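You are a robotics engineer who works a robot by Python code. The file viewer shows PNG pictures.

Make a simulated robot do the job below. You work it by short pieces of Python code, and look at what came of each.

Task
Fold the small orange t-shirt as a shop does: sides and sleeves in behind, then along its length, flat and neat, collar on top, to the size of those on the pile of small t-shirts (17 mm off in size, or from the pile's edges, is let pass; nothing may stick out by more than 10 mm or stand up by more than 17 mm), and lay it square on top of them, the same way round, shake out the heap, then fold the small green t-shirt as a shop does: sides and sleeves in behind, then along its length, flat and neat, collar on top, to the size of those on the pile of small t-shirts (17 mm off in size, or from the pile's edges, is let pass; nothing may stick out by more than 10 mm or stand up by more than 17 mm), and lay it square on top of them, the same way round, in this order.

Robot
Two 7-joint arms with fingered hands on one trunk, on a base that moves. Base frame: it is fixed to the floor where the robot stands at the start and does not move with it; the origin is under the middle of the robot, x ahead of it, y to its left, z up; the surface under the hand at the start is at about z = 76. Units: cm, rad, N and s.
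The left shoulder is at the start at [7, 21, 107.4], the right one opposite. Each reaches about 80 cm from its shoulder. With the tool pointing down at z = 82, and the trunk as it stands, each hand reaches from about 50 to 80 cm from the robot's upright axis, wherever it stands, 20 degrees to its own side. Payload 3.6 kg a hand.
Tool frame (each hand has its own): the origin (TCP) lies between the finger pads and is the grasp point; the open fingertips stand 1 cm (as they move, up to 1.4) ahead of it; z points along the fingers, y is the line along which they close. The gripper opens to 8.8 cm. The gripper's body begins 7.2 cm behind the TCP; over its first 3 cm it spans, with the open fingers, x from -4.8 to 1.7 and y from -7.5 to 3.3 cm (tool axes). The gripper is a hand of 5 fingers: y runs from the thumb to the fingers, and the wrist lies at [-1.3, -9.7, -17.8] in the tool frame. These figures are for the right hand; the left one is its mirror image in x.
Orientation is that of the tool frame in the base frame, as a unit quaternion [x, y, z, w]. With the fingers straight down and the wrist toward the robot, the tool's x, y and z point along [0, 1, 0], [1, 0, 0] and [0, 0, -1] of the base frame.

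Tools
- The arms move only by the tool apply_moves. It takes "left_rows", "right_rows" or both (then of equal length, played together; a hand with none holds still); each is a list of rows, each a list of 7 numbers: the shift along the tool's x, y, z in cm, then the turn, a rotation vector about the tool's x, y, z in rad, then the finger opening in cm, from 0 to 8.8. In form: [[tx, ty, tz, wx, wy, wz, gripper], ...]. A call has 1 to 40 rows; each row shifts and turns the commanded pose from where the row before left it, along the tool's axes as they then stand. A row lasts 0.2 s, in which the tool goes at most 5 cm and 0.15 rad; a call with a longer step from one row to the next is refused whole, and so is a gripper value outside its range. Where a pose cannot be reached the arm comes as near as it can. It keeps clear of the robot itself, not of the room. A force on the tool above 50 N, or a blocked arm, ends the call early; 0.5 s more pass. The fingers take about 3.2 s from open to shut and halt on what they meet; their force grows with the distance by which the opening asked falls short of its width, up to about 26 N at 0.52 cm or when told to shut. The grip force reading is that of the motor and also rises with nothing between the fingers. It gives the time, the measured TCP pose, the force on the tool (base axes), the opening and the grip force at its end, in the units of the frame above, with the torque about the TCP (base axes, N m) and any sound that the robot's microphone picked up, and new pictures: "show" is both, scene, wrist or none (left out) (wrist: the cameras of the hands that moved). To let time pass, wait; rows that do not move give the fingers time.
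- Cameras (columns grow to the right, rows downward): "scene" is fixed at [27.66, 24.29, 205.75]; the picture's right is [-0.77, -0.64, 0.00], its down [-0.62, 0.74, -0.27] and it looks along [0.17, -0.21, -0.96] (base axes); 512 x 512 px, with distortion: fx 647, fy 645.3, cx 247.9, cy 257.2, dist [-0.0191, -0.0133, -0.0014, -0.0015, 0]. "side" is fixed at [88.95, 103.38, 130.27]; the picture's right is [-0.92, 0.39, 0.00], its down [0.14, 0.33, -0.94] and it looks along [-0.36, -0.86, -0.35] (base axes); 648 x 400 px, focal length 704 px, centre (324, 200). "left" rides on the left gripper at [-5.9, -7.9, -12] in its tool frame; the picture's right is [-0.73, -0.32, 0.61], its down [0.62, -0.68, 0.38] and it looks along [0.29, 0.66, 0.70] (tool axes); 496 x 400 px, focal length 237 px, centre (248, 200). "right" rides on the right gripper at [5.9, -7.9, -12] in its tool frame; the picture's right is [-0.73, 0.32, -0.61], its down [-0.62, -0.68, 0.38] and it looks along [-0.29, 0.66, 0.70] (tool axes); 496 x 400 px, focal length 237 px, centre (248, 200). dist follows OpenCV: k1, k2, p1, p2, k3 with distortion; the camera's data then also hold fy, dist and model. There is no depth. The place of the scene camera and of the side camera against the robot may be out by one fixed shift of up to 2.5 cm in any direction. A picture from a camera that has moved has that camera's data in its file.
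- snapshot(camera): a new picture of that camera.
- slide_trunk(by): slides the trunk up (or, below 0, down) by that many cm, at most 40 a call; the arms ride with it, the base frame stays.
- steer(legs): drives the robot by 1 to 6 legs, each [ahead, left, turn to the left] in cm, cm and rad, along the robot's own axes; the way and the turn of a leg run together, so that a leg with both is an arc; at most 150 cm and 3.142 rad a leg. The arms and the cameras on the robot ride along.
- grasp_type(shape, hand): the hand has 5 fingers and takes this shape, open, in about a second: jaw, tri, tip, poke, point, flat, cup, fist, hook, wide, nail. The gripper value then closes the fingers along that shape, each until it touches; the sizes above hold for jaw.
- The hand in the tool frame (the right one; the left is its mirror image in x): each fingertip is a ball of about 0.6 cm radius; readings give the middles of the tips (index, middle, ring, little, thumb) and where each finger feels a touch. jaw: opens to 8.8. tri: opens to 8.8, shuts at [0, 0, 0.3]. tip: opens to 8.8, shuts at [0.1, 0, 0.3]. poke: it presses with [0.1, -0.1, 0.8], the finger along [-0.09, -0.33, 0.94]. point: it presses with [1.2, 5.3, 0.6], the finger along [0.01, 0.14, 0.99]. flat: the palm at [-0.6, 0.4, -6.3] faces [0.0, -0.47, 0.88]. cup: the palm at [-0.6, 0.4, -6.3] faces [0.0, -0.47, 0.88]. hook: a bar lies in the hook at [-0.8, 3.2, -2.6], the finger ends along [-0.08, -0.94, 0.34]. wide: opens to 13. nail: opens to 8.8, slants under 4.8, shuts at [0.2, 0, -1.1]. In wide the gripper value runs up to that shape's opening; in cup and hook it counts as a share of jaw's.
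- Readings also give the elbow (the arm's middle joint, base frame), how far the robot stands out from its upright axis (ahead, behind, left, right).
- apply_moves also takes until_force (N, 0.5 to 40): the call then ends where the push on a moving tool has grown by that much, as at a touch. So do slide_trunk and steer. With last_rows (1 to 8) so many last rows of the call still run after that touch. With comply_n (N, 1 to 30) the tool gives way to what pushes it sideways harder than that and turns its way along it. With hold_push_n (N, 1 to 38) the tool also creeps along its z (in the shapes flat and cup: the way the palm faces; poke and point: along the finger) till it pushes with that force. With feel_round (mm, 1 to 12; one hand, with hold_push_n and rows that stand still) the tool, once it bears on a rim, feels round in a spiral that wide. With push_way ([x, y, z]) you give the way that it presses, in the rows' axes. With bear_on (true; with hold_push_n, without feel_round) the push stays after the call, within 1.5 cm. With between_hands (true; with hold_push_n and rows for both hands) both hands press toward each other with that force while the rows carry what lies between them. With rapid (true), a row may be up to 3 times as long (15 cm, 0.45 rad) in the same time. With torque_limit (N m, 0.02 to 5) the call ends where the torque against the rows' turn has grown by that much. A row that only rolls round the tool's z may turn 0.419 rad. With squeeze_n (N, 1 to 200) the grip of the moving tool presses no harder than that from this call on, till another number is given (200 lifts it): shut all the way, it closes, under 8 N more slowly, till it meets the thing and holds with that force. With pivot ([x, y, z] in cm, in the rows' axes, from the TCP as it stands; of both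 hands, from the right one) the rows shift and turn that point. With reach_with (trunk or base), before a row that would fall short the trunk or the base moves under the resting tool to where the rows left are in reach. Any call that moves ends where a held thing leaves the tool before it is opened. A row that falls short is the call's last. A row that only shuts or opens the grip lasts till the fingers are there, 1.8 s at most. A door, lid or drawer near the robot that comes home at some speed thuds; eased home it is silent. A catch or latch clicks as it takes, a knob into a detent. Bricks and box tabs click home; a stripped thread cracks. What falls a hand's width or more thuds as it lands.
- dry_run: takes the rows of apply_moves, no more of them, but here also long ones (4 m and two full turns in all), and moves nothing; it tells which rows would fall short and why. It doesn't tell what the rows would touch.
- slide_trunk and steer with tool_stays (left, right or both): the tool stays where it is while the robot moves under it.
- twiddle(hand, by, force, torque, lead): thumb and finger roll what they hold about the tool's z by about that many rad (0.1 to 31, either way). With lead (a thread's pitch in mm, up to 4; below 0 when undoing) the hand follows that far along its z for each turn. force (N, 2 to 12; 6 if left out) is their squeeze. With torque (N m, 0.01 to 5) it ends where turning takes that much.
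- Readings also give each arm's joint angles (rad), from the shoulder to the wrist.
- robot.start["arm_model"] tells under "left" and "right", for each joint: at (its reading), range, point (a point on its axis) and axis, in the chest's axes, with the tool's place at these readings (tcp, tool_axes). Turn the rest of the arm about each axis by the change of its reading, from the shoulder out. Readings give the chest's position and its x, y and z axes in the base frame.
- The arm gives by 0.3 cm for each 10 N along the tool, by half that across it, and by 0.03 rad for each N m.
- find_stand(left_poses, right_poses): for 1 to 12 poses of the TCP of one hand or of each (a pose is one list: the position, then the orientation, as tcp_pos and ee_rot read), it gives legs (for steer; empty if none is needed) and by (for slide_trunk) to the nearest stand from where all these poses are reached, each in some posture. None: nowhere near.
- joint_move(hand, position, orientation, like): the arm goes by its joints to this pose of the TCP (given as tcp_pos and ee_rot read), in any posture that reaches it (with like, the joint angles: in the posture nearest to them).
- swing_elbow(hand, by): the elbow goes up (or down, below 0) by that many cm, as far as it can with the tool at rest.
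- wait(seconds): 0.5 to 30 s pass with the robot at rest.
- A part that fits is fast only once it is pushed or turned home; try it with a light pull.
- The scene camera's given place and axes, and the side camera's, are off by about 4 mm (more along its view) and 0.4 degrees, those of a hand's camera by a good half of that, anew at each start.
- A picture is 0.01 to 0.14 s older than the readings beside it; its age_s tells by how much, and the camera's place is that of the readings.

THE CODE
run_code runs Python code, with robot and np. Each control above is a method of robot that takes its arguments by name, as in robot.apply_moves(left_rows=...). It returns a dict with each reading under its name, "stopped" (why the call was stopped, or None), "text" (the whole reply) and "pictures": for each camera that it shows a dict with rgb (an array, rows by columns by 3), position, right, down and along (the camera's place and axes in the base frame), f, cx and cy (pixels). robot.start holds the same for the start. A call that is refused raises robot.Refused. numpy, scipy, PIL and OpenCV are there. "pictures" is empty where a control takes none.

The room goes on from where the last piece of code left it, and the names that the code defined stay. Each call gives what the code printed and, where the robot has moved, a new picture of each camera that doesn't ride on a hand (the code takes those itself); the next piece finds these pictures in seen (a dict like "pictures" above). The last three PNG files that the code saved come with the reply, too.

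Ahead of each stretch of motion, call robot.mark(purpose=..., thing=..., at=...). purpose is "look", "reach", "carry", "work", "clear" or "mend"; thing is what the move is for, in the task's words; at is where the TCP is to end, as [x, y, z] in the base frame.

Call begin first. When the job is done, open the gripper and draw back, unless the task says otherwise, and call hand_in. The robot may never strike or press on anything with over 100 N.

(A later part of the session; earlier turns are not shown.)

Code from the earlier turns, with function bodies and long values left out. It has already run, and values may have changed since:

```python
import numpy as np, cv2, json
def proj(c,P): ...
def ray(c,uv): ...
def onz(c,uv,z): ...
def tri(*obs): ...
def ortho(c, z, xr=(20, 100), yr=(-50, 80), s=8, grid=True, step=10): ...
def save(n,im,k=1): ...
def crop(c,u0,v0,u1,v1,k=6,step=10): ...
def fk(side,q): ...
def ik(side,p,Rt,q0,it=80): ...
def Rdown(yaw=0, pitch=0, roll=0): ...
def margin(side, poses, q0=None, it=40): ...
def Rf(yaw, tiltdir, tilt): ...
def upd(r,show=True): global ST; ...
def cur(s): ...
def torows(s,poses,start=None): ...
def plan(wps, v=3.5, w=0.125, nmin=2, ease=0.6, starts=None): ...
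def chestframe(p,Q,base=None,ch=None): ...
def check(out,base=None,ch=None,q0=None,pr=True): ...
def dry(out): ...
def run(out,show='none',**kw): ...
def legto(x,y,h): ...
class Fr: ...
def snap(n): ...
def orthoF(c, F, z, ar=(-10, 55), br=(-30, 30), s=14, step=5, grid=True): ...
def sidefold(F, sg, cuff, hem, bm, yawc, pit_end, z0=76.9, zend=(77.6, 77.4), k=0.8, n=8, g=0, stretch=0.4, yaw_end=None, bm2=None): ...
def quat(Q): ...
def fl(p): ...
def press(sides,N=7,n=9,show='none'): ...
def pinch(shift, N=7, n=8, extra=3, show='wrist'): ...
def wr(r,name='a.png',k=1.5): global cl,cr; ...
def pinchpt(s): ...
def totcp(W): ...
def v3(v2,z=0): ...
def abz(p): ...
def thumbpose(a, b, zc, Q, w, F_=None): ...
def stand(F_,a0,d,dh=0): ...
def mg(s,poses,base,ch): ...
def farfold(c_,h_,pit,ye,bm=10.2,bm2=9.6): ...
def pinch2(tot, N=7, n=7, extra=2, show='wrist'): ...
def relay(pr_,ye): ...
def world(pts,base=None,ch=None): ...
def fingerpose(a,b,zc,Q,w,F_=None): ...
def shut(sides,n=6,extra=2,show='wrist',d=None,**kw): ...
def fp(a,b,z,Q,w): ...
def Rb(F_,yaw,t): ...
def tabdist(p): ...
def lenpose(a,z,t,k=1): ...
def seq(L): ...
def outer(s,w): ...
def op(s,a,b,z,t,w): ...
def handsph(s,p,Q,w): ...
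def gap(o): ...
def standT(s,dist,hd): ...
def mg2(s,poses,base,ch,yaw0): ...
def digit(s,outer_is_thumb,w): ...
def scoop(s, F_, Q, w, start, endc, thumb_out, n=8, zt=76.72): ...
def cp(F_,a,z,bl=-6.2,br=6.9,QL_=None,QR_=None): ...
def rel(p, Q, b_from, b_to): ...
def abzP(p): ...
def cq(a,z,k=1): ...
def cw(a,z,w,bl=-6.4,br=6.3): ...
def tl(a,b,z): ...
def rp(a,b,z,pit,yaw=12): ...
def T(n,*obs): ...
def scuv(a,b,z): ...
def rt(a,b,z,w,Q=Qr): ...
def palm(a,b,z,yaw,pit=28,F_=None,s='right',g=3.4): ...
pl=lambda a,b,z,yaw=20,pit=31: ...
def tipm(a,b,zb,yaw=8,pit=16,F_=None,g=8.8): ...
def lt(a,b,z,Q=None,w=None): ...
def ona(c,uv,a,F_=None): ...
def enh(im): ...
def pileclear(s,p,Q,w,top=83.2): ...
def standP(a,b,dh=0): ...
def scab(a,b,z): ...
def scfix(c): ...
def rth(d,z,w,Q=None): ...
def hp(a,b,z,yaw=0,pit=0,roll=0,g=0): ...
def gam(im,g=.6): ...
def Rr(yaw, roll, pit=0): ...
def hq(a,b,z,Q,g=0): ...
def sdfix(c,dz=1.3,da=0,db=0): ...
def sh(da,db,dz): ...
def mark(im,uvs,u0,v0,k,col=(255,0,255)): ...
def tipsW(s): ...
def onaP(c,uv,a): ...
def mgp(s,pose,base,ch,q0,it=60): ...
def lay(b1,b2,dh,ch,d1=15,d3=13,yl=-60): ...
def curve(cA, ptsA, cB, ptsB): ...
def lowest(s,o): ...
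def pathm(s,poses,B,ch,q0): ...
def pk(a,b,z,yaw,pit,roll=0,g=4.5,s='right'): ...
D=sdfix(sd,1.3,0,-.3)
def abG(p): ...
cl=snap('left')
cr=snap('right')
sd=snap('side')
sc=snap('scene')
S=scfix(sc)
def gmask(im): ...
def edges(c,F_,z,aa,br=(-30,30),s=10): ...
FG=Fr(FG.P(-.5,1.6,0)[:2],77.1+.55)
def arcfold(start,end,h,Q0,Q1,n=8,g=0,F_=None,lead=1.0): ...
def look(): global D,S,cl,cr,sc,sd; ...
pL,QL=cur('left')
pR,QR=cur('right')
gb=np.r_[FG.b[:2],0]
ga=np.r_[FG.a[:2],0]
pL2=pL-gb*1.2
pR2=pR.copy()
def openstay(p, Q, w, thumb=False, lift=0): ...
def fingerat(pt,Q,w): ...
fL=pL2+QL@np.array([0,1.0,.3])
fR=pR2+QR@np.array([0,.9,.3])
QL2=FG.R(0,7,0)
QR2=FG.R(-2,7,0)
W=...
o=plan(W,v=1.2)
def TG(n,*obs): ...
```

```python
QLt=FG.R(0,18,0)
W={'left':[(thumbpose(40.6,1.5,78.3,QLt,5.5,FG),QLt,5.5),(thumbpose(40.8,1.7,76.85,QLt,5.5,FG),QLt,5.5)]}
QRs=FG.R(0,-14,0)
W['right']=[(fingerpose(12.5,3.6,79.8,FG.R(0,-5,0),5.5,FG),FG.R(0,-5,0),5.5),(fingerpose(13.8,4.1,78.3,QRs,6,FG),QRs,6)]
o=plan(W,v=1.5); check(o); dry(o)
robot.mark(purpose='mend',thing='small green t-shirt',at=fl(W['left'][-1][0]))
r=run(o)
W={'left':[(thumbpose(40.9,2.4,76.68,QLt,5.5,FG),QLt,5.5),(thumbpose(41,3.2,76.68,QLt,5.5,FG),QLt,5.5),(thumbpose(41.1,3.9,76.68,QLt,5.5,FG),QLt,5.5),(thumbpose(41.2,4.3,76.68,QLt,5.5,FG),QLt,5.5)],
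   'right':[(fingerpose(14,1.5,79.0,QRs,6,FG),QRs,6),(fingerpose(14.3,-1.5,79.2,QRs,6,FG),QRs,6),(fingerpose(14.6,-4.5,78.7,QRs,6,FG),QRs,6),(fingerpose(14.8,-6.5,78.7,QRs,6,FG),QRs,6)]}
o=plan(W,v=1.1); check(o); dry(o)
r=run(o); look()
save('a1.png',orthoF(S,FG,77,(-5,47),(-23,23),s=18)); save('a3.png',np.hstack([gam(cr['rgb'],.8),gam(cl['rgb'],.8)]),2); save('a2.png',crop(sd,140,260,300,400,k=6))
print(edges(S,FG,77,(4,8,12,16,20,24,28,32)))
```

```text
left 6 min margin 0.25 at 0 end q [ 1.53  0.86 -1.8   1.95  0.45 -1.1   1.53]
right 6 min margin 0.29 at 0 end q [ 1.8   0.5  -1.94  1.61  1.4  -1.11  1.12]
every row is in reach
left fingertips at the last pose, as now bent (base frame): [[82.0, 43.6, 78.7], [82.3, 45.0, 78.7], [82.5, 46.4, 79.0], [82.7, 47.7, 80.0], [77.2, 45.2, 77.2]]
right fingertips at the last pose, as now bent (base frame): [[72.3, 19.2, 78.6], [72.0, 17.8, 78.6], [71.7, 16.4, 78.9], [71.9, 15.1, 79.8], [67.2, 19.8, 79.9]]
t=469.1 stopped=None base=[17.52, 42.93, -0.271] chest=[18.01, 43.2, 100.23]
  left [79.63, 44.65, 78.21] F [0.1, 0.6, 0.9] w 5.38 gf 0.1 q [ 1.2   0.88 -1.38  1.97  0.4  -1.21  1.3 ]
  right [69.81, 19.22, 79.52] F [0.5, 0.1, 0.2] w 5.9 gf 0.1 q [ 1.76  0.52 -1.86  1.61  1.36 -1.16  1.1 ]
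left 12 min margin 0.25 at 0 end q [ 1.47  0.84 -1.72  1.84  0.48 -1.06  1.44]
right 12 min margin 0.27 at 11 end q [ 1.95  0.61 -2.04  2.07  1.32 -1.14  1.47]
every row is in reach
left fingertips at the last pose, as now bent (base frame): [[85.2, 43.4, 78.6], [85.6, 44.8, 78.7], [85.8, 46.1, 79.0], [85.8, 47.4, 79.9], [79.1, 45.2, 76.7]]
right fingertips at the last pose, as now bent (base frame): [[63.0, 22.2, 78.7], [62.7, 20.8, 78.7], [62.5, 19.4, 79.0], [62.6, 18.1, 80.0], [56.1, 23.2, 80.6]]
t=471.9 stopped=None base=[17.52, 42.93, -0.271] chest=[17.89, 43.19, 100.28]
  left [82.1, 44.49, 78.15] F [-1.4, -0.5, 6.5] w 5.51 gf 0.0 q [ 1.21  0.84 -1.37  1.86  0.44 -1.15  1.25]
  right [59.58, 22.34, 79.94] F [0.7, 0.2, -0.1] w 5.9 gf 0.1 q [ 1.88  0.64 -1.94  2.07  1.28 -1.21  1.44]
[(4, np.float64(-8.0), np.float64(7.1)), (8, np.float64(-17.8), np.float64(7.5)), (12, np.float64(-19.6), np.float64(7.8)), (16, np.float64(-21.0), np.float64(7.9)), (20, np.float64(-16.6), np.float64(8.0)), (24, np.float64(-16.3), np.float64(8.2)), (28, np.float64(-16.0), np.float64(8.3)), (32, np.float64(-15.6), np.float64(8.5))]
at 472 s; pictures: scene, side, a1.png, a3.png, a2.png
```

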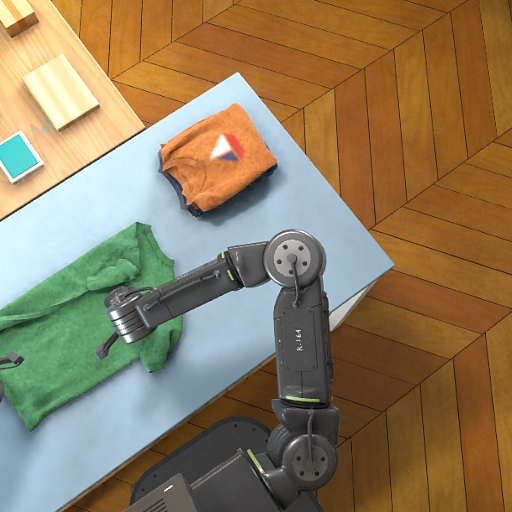

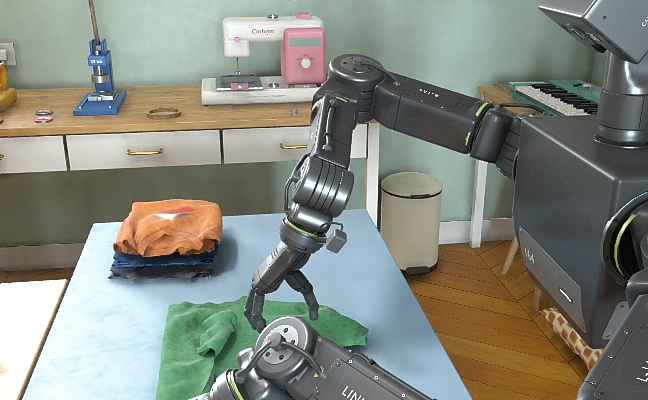

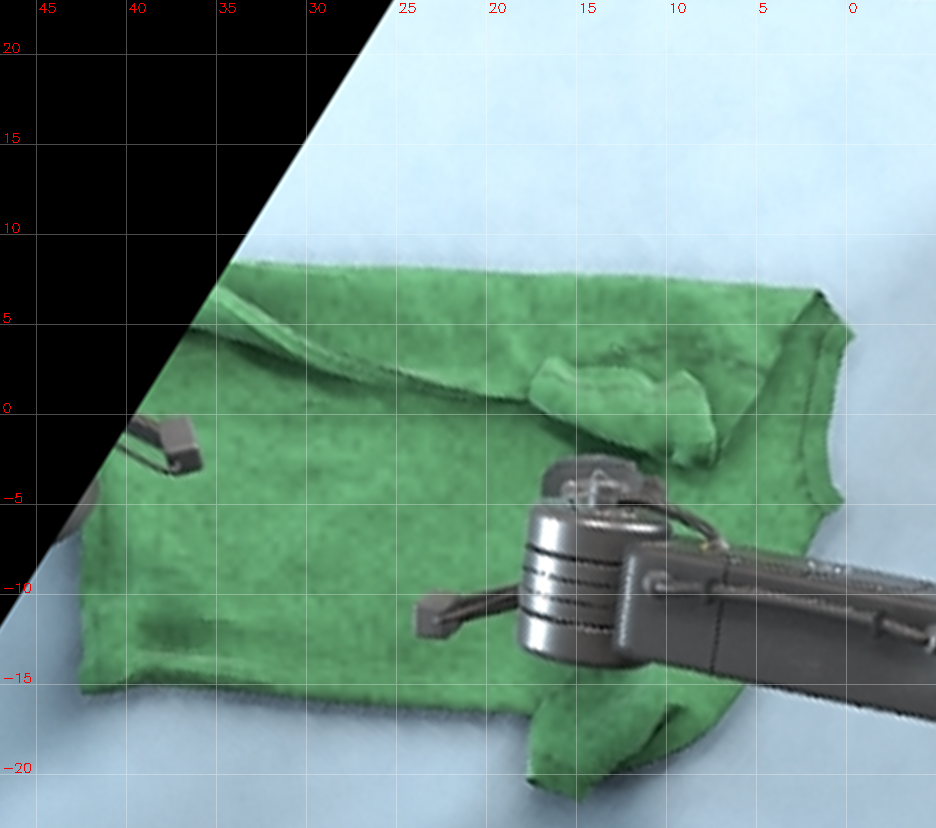

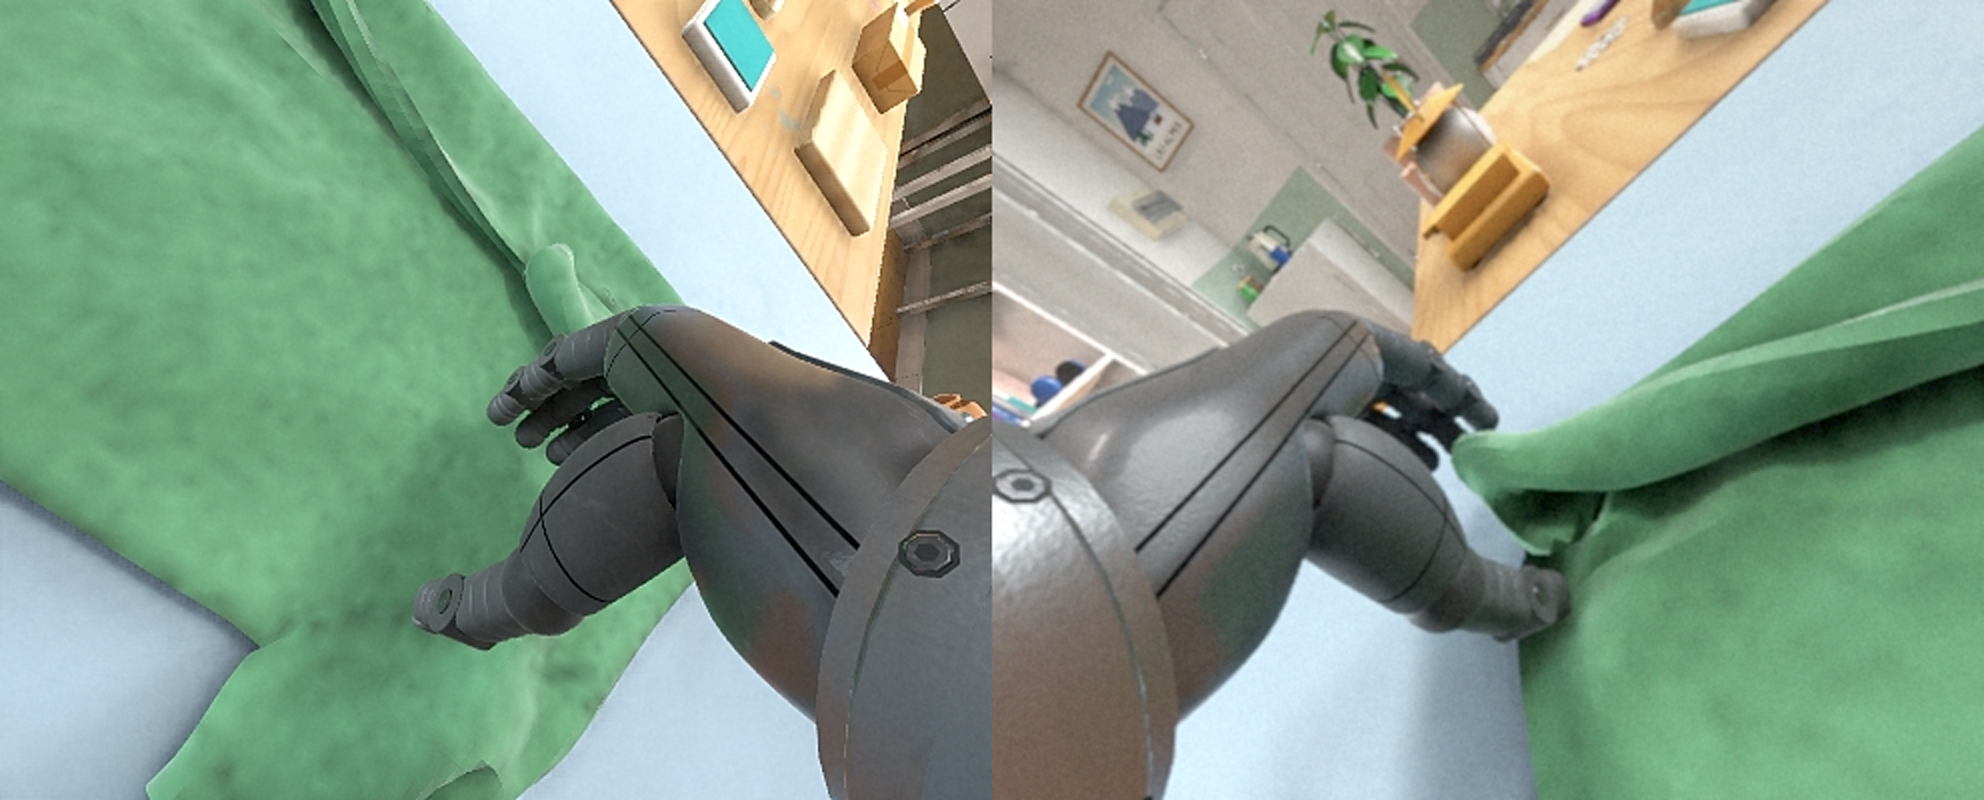

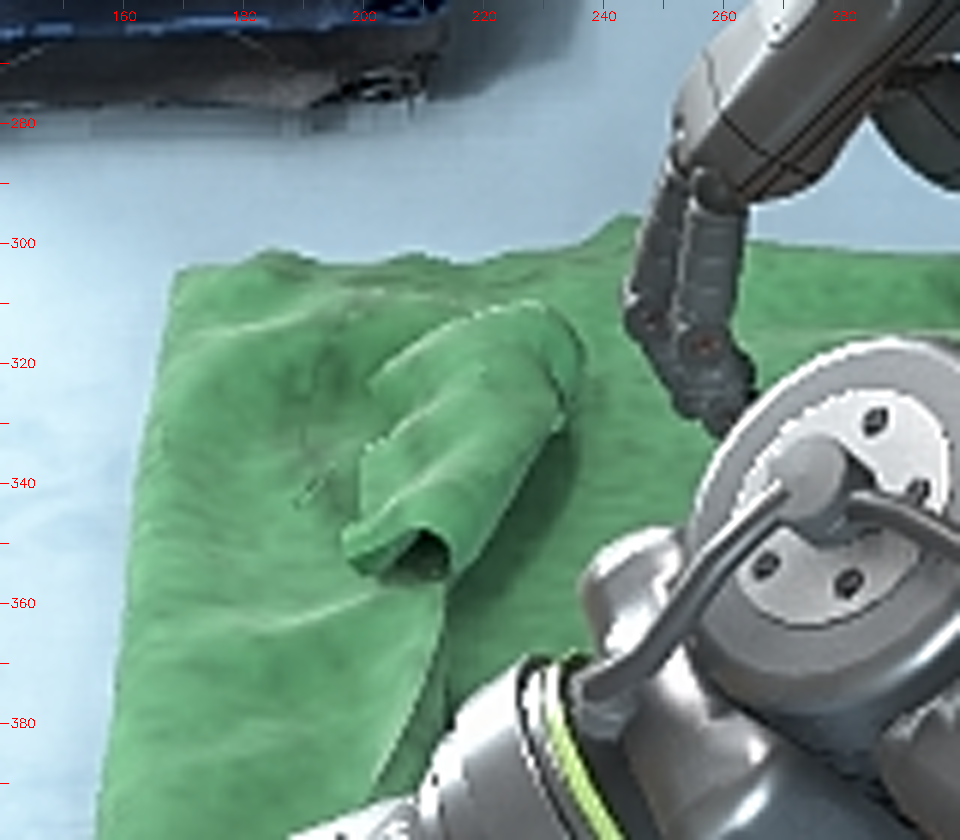

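```python
TG('top corner',(D,(201,323)),(S,(117,261)))
pL,QL=cur('left')
QLs=FG.R(0,-14,0); QRs=FG.R(0,-14,0)
fL=tipsW('left')[0]; print(abG(fL))
W={'left':[(pL+[0,0,1.2]-gb*.0,FG.R(0,10,0),5.5),(fingerpose(40.3,11.6,79.6,FG.R(0,-5,0),6,FG),FG.R(0,-5,0),6),(fingerpose(40,11.2,78.4,QLs,6.5,FG),QLs,6.5)],
   'right':[(fingerpose(13,-3,81.3,QRs,6,FG),QRs,6),(fingerpose(10.6,3.8,80.5,QRs,6,FG),QRs,6),(fingerpose(10.3,4.3,77.9,QRs,6,FG),QRs,6)]}
o=plan(W,v=2.0); check(o); dry(o)
robot.mark(purpose='mend',thing='small green t-shirt',at=fl(W['right'][-1][0]))
r=run(o); look()
print([abG(t).round(1).tolist() for t in tipsW('left')],[abG(t).round(1).tolist() for t in tipsW('right')])
save('a3.png',np.hstack([gam(cr['rgb'],.8),gam(cl['rgb'],.8)]),2); save('a2.png',crop(sd,140,260,300,400,k=6))
```

```text
top corner [ 9.54  2.   78.74] [0.37 0.37]
[40.68 10.6  78.83]
left 10 min margin 0.29 at 0 end q [ 1.75  0.59 -1.9   1.38  1.45 -1.11  0.9 ]
right 10 min margin 0.26 at 0 end q [ 1.79  0.59 -1.94  1.62  1.39 -1.1   1.05]
every row is in reach
left fingertips at the last pose, as now bent (base frame): [[85.1, 42.2, 78.3], [85.5, 43.7, 78.3], [85.9, 44.9, 78.6], [86.4, 46.1, 79.5], [78.9, 44.1, 79.9]]
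right fingertips at the last pose, as now bent (base frame): [[72.7, 15.6, 77.7], [72.4, 14.2, 77.7], [72.2, 12.8, 78.0], [72.3, 11.4, 79.1], [65.8, 16.5, 79.6]]
t=474.5 stopped=None base=[17.52, 42.93, -0.271] chest=[18.06, 43.16, 100.34]
  left [82.18, 43.33, 79.39] F [-0.1, -0.6, -0.8] w 6.6 gf 0.0 q [ 1.51  0.63 -1.51  1.4   1.21 -1.32  0.87]
  right [69.28, 15.75, 78.96] F [0.4, 0.6, 0.5] w 5.9 gf 0.0 q [ 1.79  0.58 -1.94  1.62  1.4  -1.1   1.03]
[[39.6, 11.3, 78.2], [41.1, 11.3, 78.1], [42.3, 11.4, 78.4], [43.6, 11.7, 79.6], [40.1, 3.8, 80.1]] [[10.9, 4.3, 77.8], [9.5, 4.3, 77.7], [8.1, 4.3, 78.1], [6.7, 4.9, 79.0], [10.3, -2.5, 79.7]]
at 474 s; pictures: scene, side, a3.png, a2.png
```

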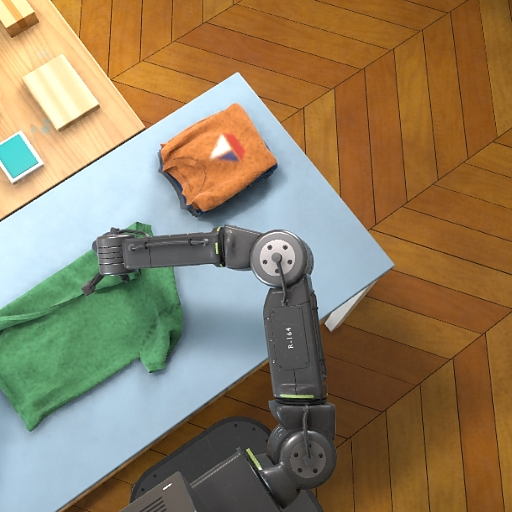

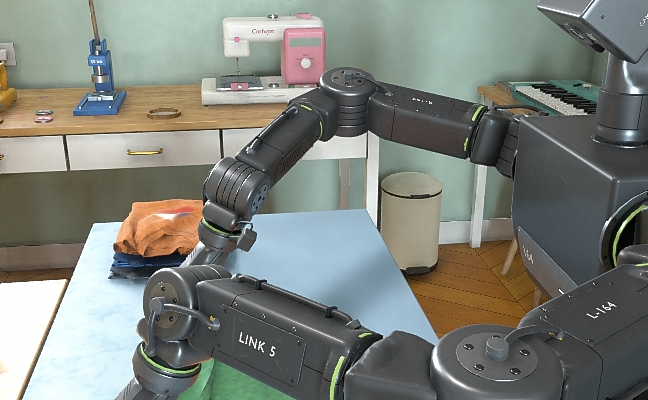

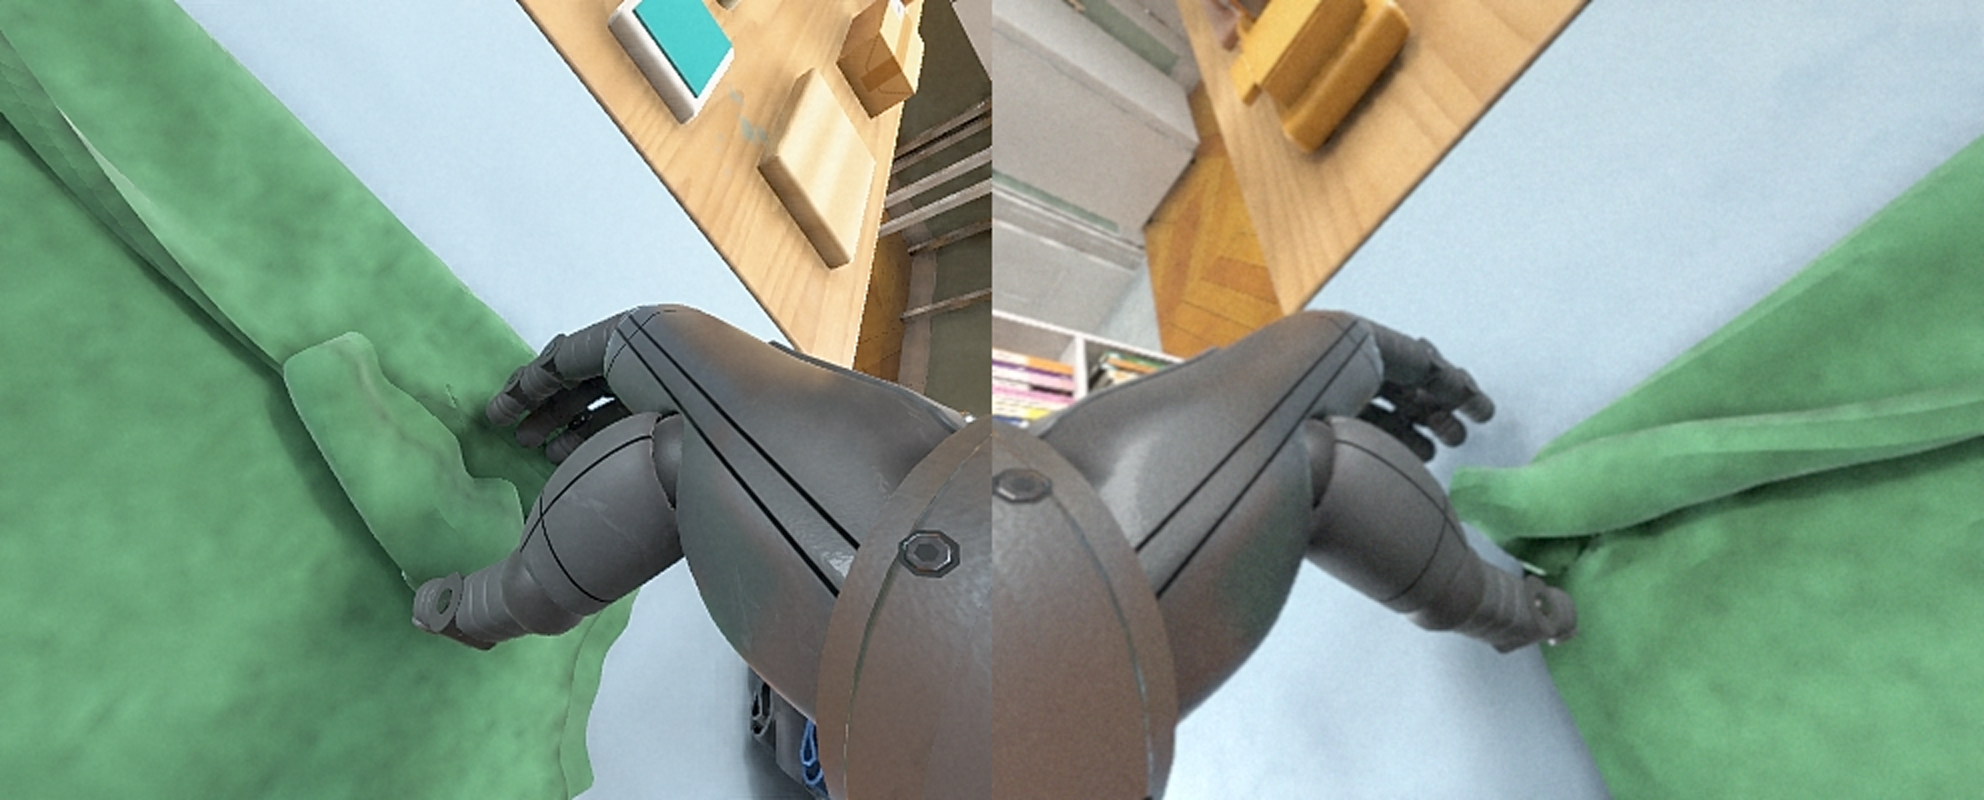

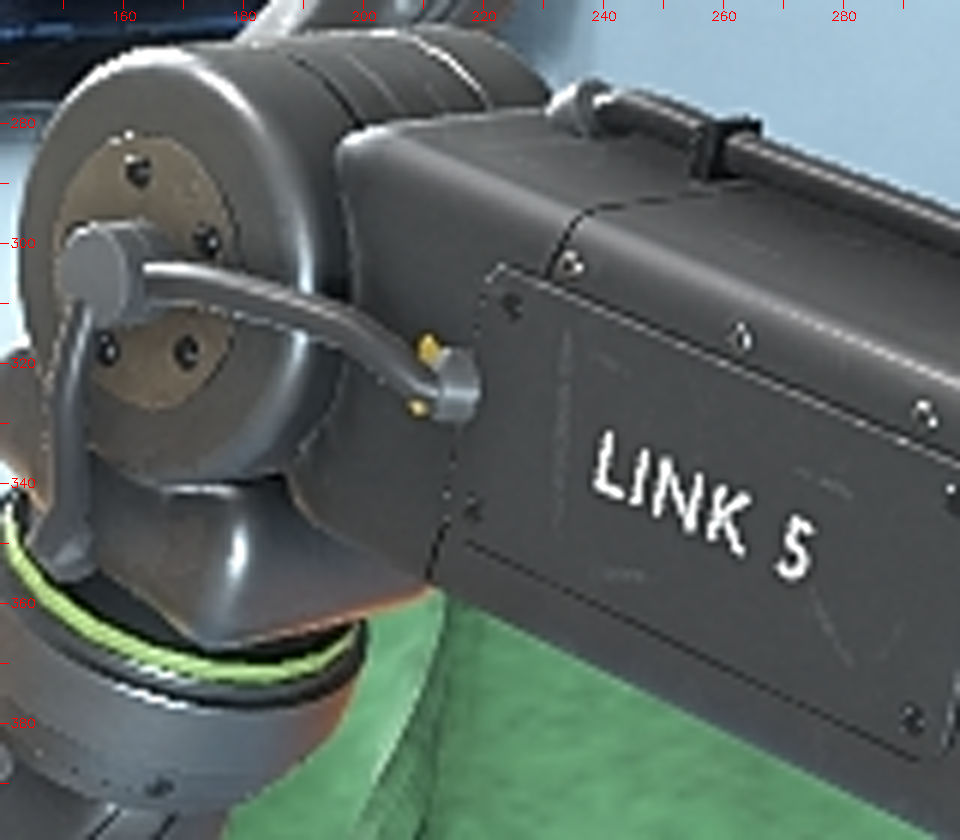

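```python
print([abG(onz(cl,(231,237),z)).round(1) for z in (77.5,78.5,79.5)])
W={'left':[(fingerpose(a_,b_,z_,QLs,6.5,FG),QLs,6.5) for a_,b_,z_ in ((40.1,8.5,78.4),(40.3,6,78.4),(40.5,3.8,78.2),(40.6,2.2,78.1))],
   'right':[(fingerpose(a_,b_,z_,QRs,6,FG),QRs,6) for a_,b_,z_ in ((10.7,1.0,78.1),(11.6,-2.5,78.2),(12.5,-5.5,78.1),(13.2,-8,78.1))]}
o=plan(W,v=1.1); check(o); dry(o)
robot.mark(purpose='mend',thing='small green t-shirt',at=fl(W['right'][-1][0]))
r=run(o); look()
save('a1.png',orthoF(S,FG,77,(-5,47),(-23,23),s=18)); save('a3.png',np.hstack([gam(cr['rgb'],.8),gam(cl['rgb'],.8)]),2); save('a2.png',crop(sd,140,260,300,400,k=6))
print(edges(S,FG,77,(4,8,12,16,20,24,28,32)))
```

```text
[array([42.3, 10. , 77.5]), array([41.8,  9.6, 78.5]), array([41.3,  9.1, 79.5])]
left 14 min margin 0.26 at 0 end q [ 1.85  0.79 -1.99  1.84  1.33 -1.14  1.18]
right 14 min margin 0.26 at 13 end q [ 1.94  0.68 -2.05  2.14  1.27 -1.15  1.48]
every row is in reach
left fingertips at the last pose, as now bent (base frame): [[76.9, 44.6, 78.1], [77.2, 46.1, 78.1], [77.6, 47.3, 78.4], [78.2, 48.5, 79.4], [69.7, 46.7, 79.9]]
right fingertips at the last pose, as now bent (base frame): [[61.3, 21.0, 78.1], [61.0, 19.7, 78.1], [60.7, 18.3, 78.4], [60.9, 16.9, 79.4], [54.4, 22.1, 79.9]]
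t=477.7 stopped=None base=[17.52, 42.93, -0.271] chest=[17.99, 43.19, 100.31]
  left [73.53, 45.91, 79.29] F [0.2, 0.1, -0.2] w 6.6 gf 0.1 q [ 1.73  0.83 -1.81  1.86  1.26 -1.24  1.17]
  right [57.89, 21.25, 79.23] F [0.9, 0.0, 0.2] w 5.9 gf 0.1 q [ 1.87  0.7  -1.96  2.15  1.24 -1.22  1.46]
[(4, np.float64(-9.4), np.float64(7.1)), (8, np.float64(-17.8), np.float64(7.4)), (12, np.float64(-19.5), np.float64(7.6)), (16, np.float64(-21.0), np.float64(7.8)), (20, np.float64(-16.6), np.float64(7.9)), (24, np.float64(-16.3), np.float64(8.1)), (28, np.float64(-16.1), np.float64(8.1)), (32, np.float64(-15.6), np.float64(7.7))]
at 478 s; pictures: scene, side, a1.png, a3.png, a2.png
```

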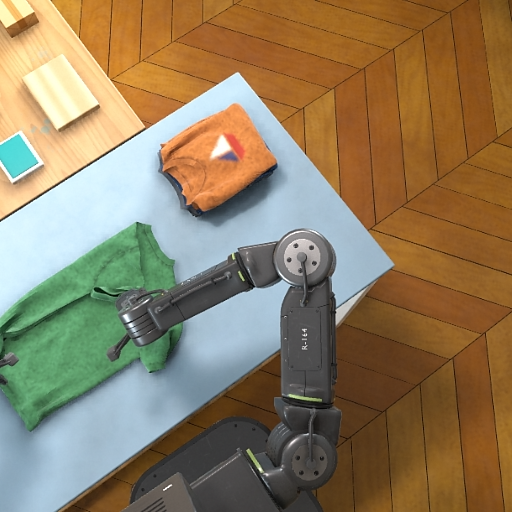

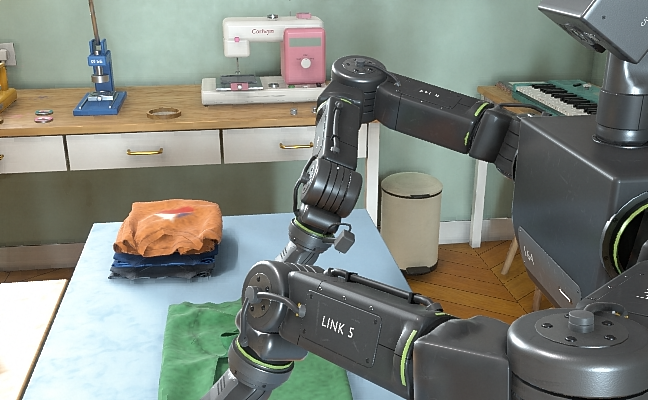

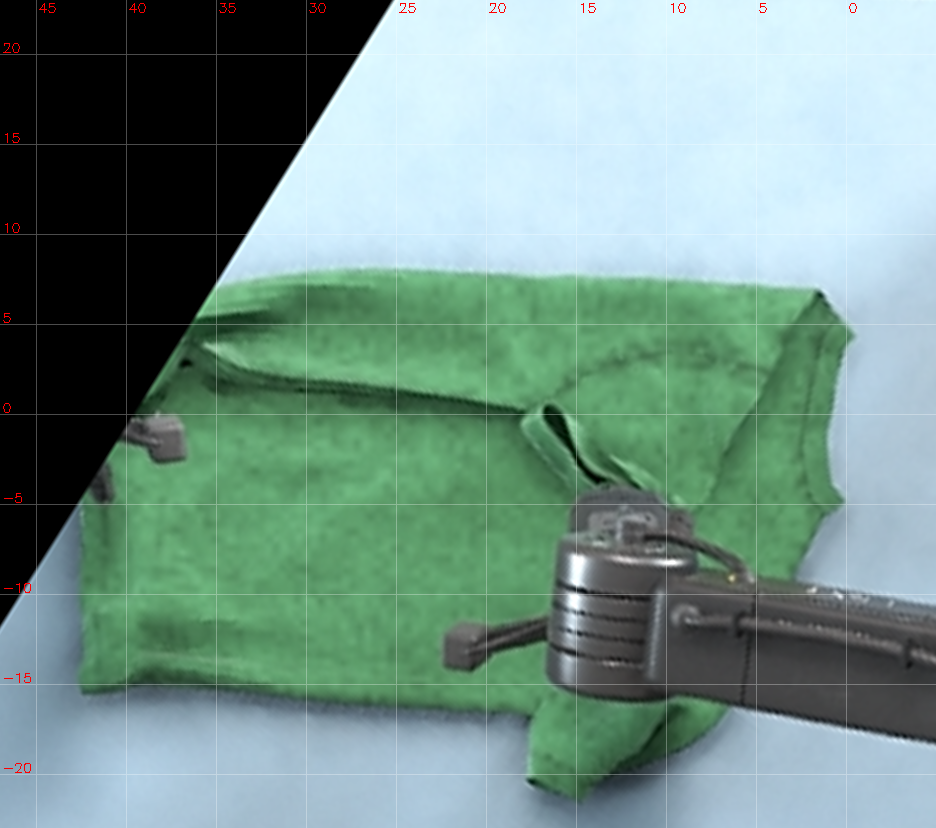

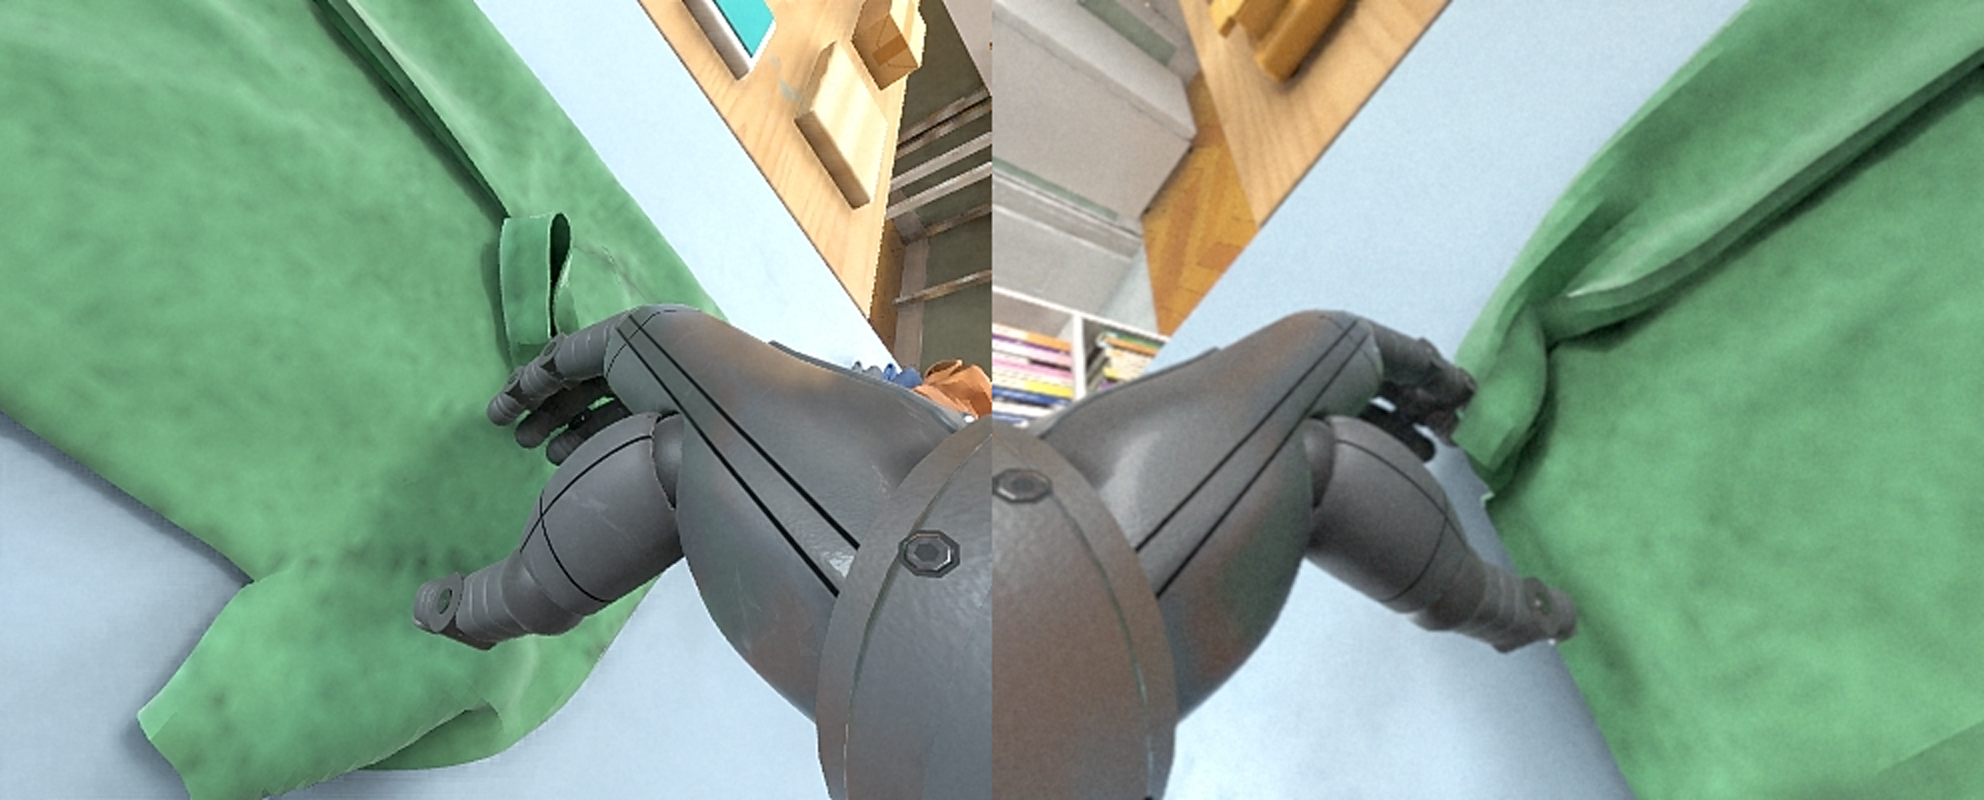

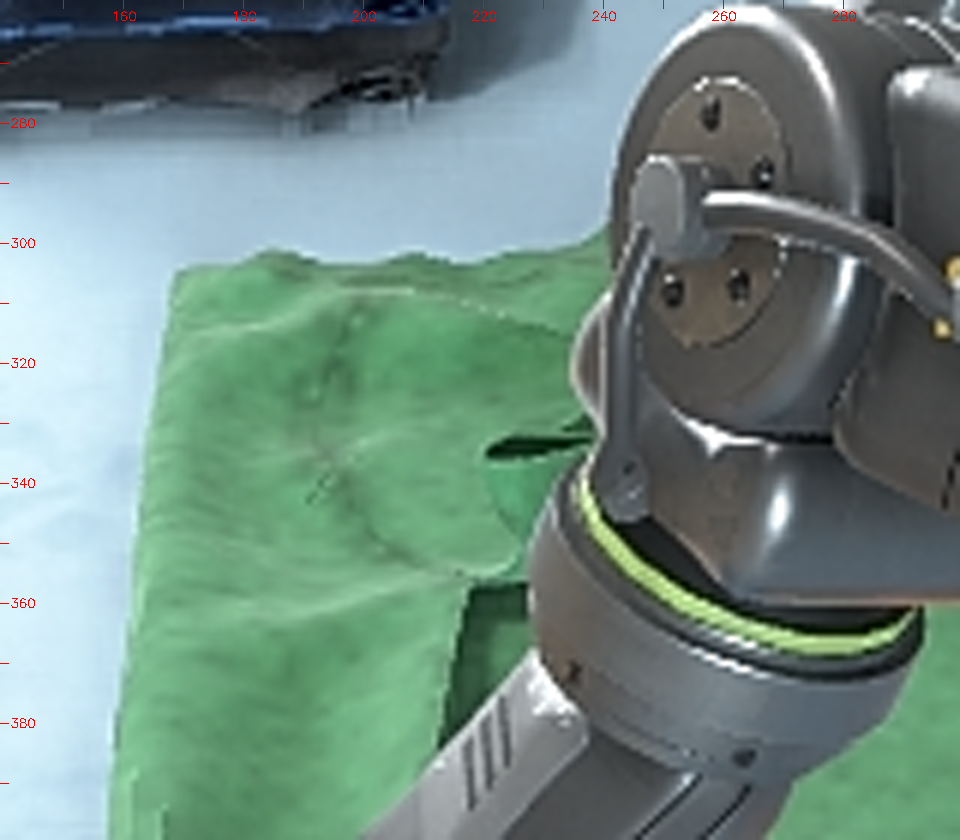

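```python
pL,QL=cur('left')
WR=[(fingerpose(a_,b_,z_,QRs,6,FG),QRs,6) for a_,b_,z_ in ((13.6,-7,81.5),(14.8,1.0,82.3),(15.3,2.6,79.2))]
W={'left':[(pL+[0,0,2.2]+ga*.5,QL,6.5),(pL+[0,0,5.5]+gb*1.5+ga*1.5,FG.R(0,-8,0),6),(pL+[0,0,7.5]+gb*2+ga*2,FG.R(0,-5,0),5.5)],'right':WR}
o1=plan(W,v=2.2); st={s:o1[s][-1] for s in o1}
WR2=[(fingerpose(a_,b_,z_,QRs,6,FG),QRs,6) for a_,b_,z_ in ((16.3,0,79.0),(17.4,-2.2,78.5),(18.4,-4.2,78.0),(19,-5.5,78.0))]
o2=plan({'right':WR2},v=1.1,starts=st)
o={'right':o1['right']+o2['right'],'left':o1['left']+[o1['left'][-1]]*len(o2['right'])}
check(o); dry(o)
robot.mark(purpose='mend',thing='small green t-shirt',at=fl(WR2[-1][0]))
r=run(o); look()
save('a1.png',orthoF(S,FG,77,(-5,47),(-23,23),s=18)); save('a3.png',np.hstack([gam(cr['rgb'],.8),gam(cl['rgb'],.8)]),2); save('a2.png',orthoF(cl,FG,77,(24,48),(-10,14),s=30))
print(edges(S,FG,77,(4,8,12,16,20,24,28,32)))
```

```text
right 20 min margin 0.25 at 0 end q [ 1.93  0.46 -2.03  1.98  1.33 -1.13  1.53]
left 20 min margin 0.25 at 0 end q [ 2.02  0.85 -1.99  1.88  1.32 -1.15  1.15]
every row is in reach
left fingertips at the last pose, as now bent (base frame): [[79.5, 46.1, 86.2], [79.7, 47.5, 86.2], [80.1, 48.8, 86.4], [80.5, 50.0, 87.5], [72.0, 48.2, 86.8]]
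right fingertips at the last pose, as now bent (base frame): [[64.9, 26.1, 78.0], [64.6, 24.8, 78.0], [64.4, 23.4, 78.3], [64.6, 22.0, 79.3], [58.0, 27.1, 79.9]]
t=482.6 stopped=None base=[17.52, 42.93, -0.271] chest=[18.02, 43.22, 100.36]
  left [75.85, 47.42, 86.74] F [-0.3, -0.4, -1.1] w 5.64 gf 0.1 q [ 1.9   0.89 -1.82  1.89  1.27 -1.25  1.13]
  right [61.5, 26.39, 79.18] F [0.2, -0.3, 0.0] w 5.9 gf 0.1 q [ 1.89  0.48 -1.98  1.98  1.31 -1.17  1.51]
[(4, np.float64(-6.7), np.float64(7.1)), (8, np.float64(-17.8), np.float64(7.4)), (12, np.float64(-19.7), np.float64(7.6)), (16, np.float64(-21.0), np.float64(7.8)), (20, np.float64(-16.5), np.float64(7.8)), (24, np.float64(-16.4), np.float64(8.1)), (28, np.float64(-16.1), np.float64(8.2)), (32, np.float64(-15.6), np.float64(7.9))]
at 483 s; pictures: scene, side, a1.png, a3.png, a2.png
```

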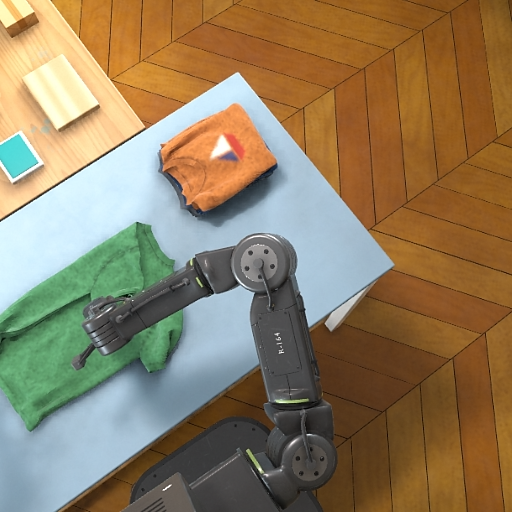

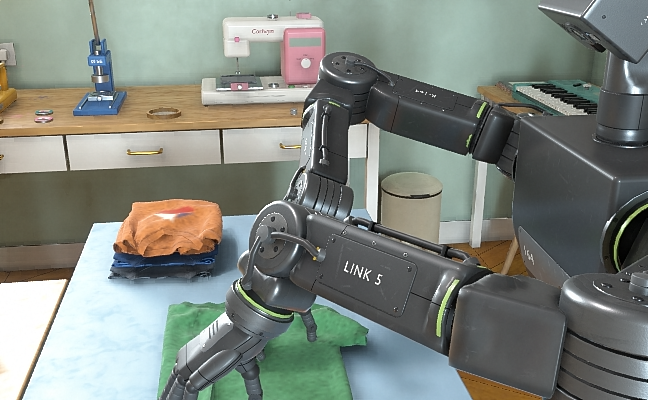

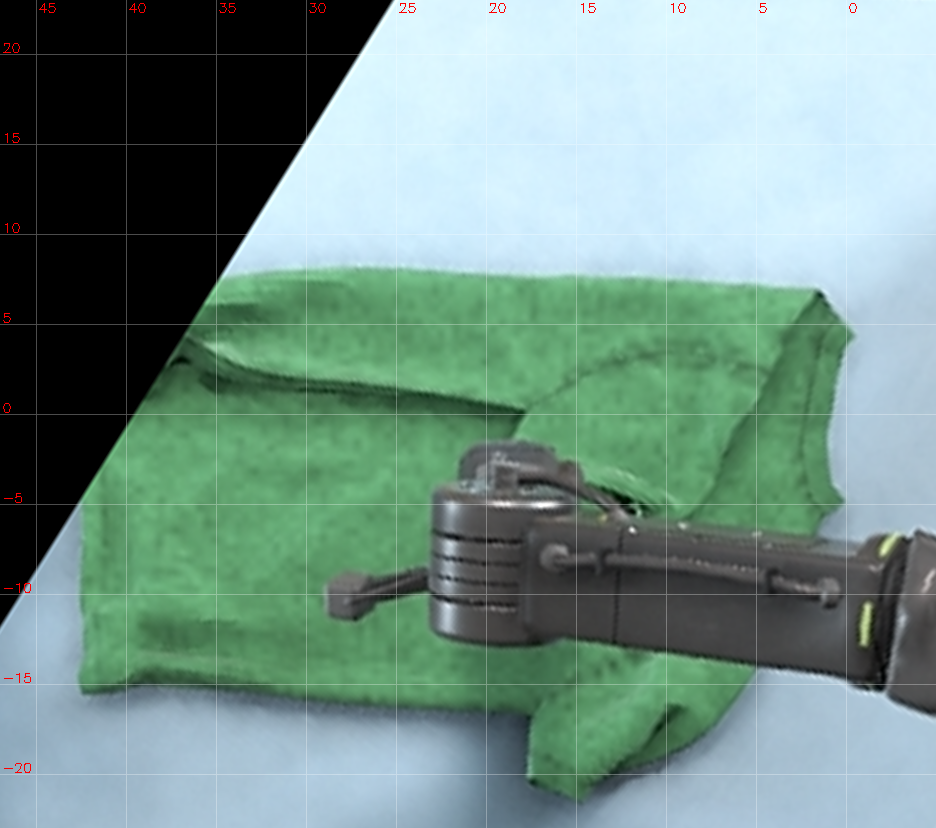

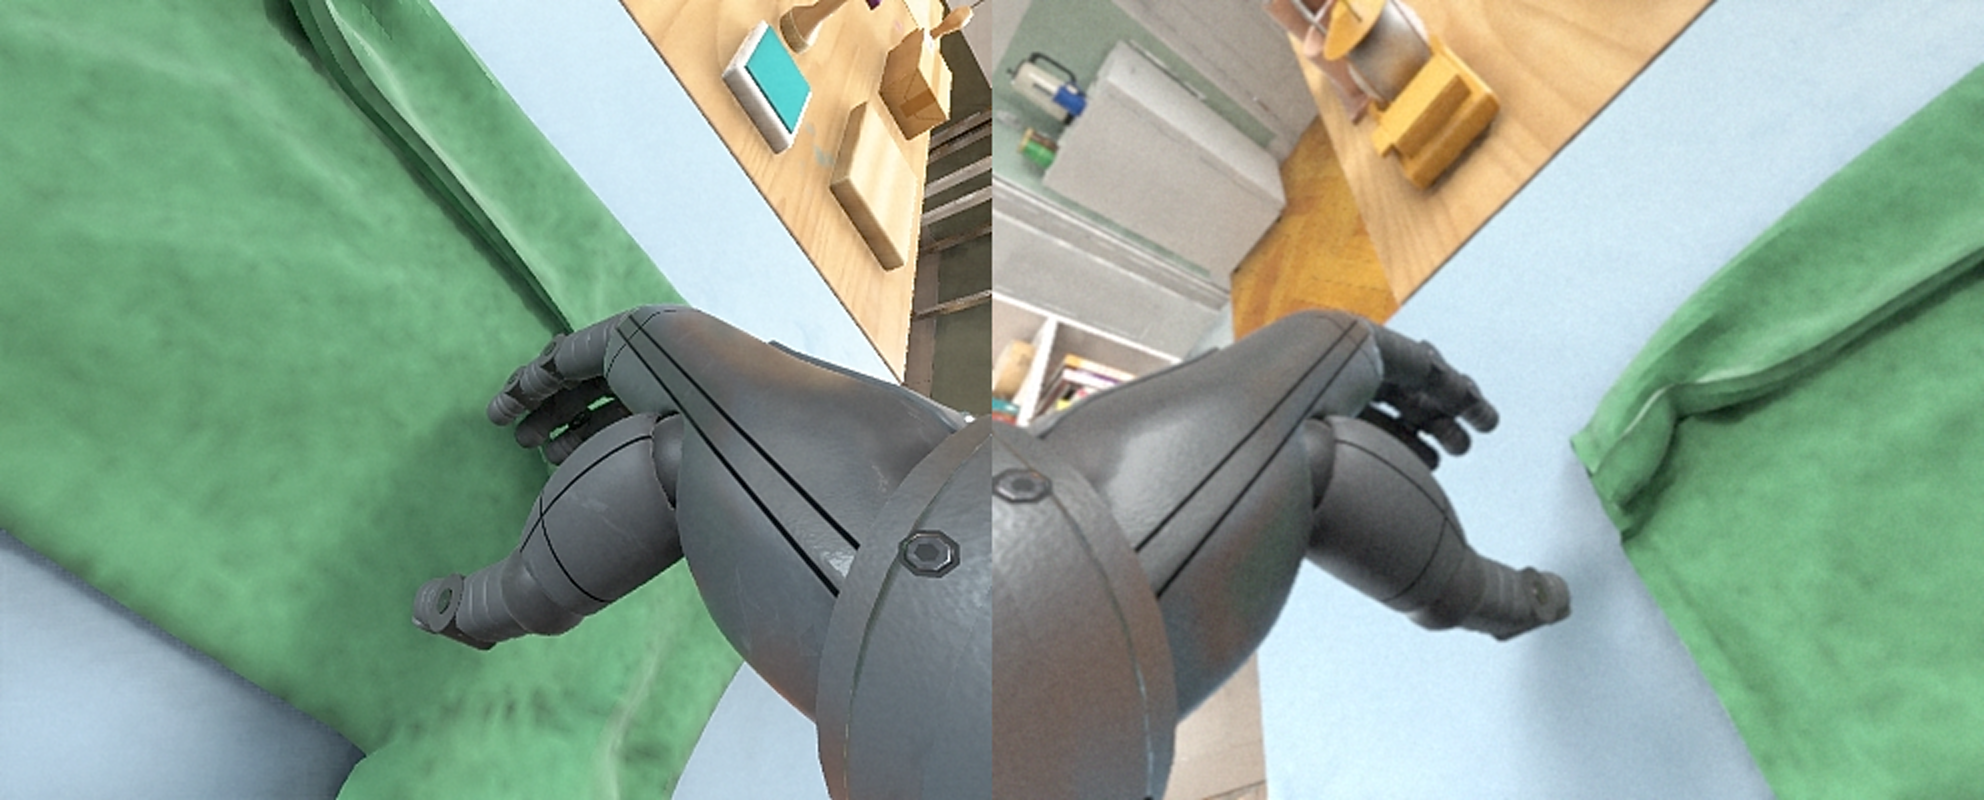

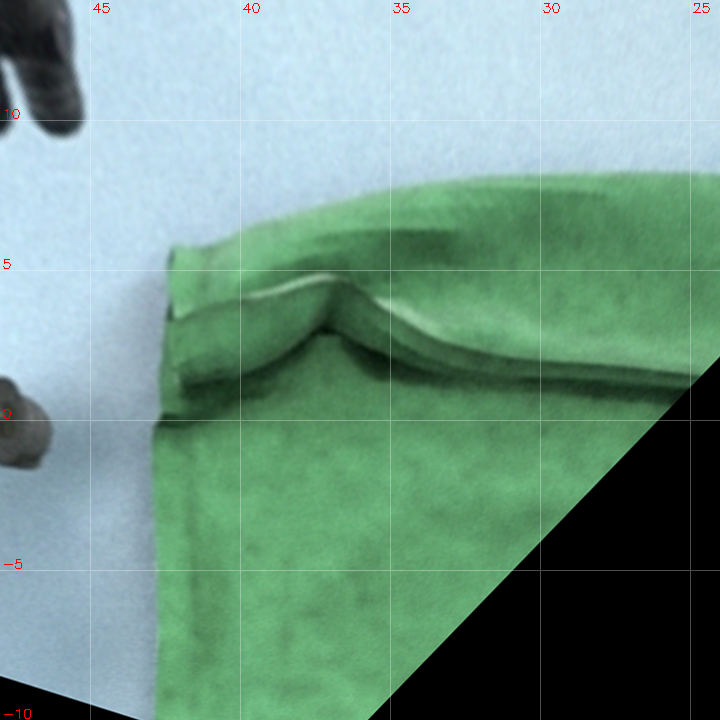

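```python
cl0=cl; cr0=cr
pR,QR=cur('right')
W={'left':[(FG.P(41.5,4.2,85),FG.R(0,-10,0),4.5),(FG.P(41.2,4.5,82.5),FG.R(0,-18,0),3.2)],
   'right':[(pR+[0,0,3.5],QR,6),(FG.P(12,-16,87),FG.R(5,-14,0),6)]}
o=plan(W,v=2.2); check(o); dry(o)
robot.mark(purpose='mend',thing='small green t-shirt',at=fl(FG.P(41.2,4.5,78.5)))
r=run(o); look()
save('a1.png',orthoF(S,FG,77,(-5,47),(-23,23),s=18))
save('a2.png',np.hstack([crop(gam(cl0['rgb'],.8),270,150,400,290,k=6),crop(gam(cl['rgb'],.8),220,160,370,300,k=6)]))
save('a3.png',gam(cr['rgb'],.8),2)
```

```text
left 9 min margin 0.26 at 0 end q [ 1.89  0.64 -2.    1.48  1.59 -1.15  0.89]
right 9 min margin 0.21 at 8 end q [ 2.24  0.77 -2.06  2.3   1.52 -1.16  1.36]
every row is in reach
left fingertips at the last pose, as now bent (base frame): [[82.3, 43.9, 81.3], [82.6, 45.3, 81.3], [83.1, 46.6, 81.6], [83.7, 47.7, 82.5], [76.1, 45.8, 83.3]]
right fingertips at the last pose, as now bent (base frame): [[56.5, 21.0, 85.9], [56.4, 19.6, 85.9], [56.2, 18.3, 86.2], [56.5, 16.9, 87.2], [49.6, 21.4, 87.7]]
t=485.0 stopped=None base=[17.53, 42.93, -0.271] chest=[18.0, 43.18, 100.42]
  left [79.46, 45.08, 82.56] F [-0.6, -0.5, -0.1] w 3.12 gf 0.1 q [ 1.78  0.69 -1.82  1.5   1.48 -1.25  0.9 ]
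  right [53.12, 20.96, 87.01] F [1.1, 0.0, -0.1] w 5.9 gf 0.1 q [ 2.16  0.8  -1.97  2.3   1.5  -1.23  1.35]
at 485 s; pictures: scene, side, a1.png, a2.png, a3.png
```

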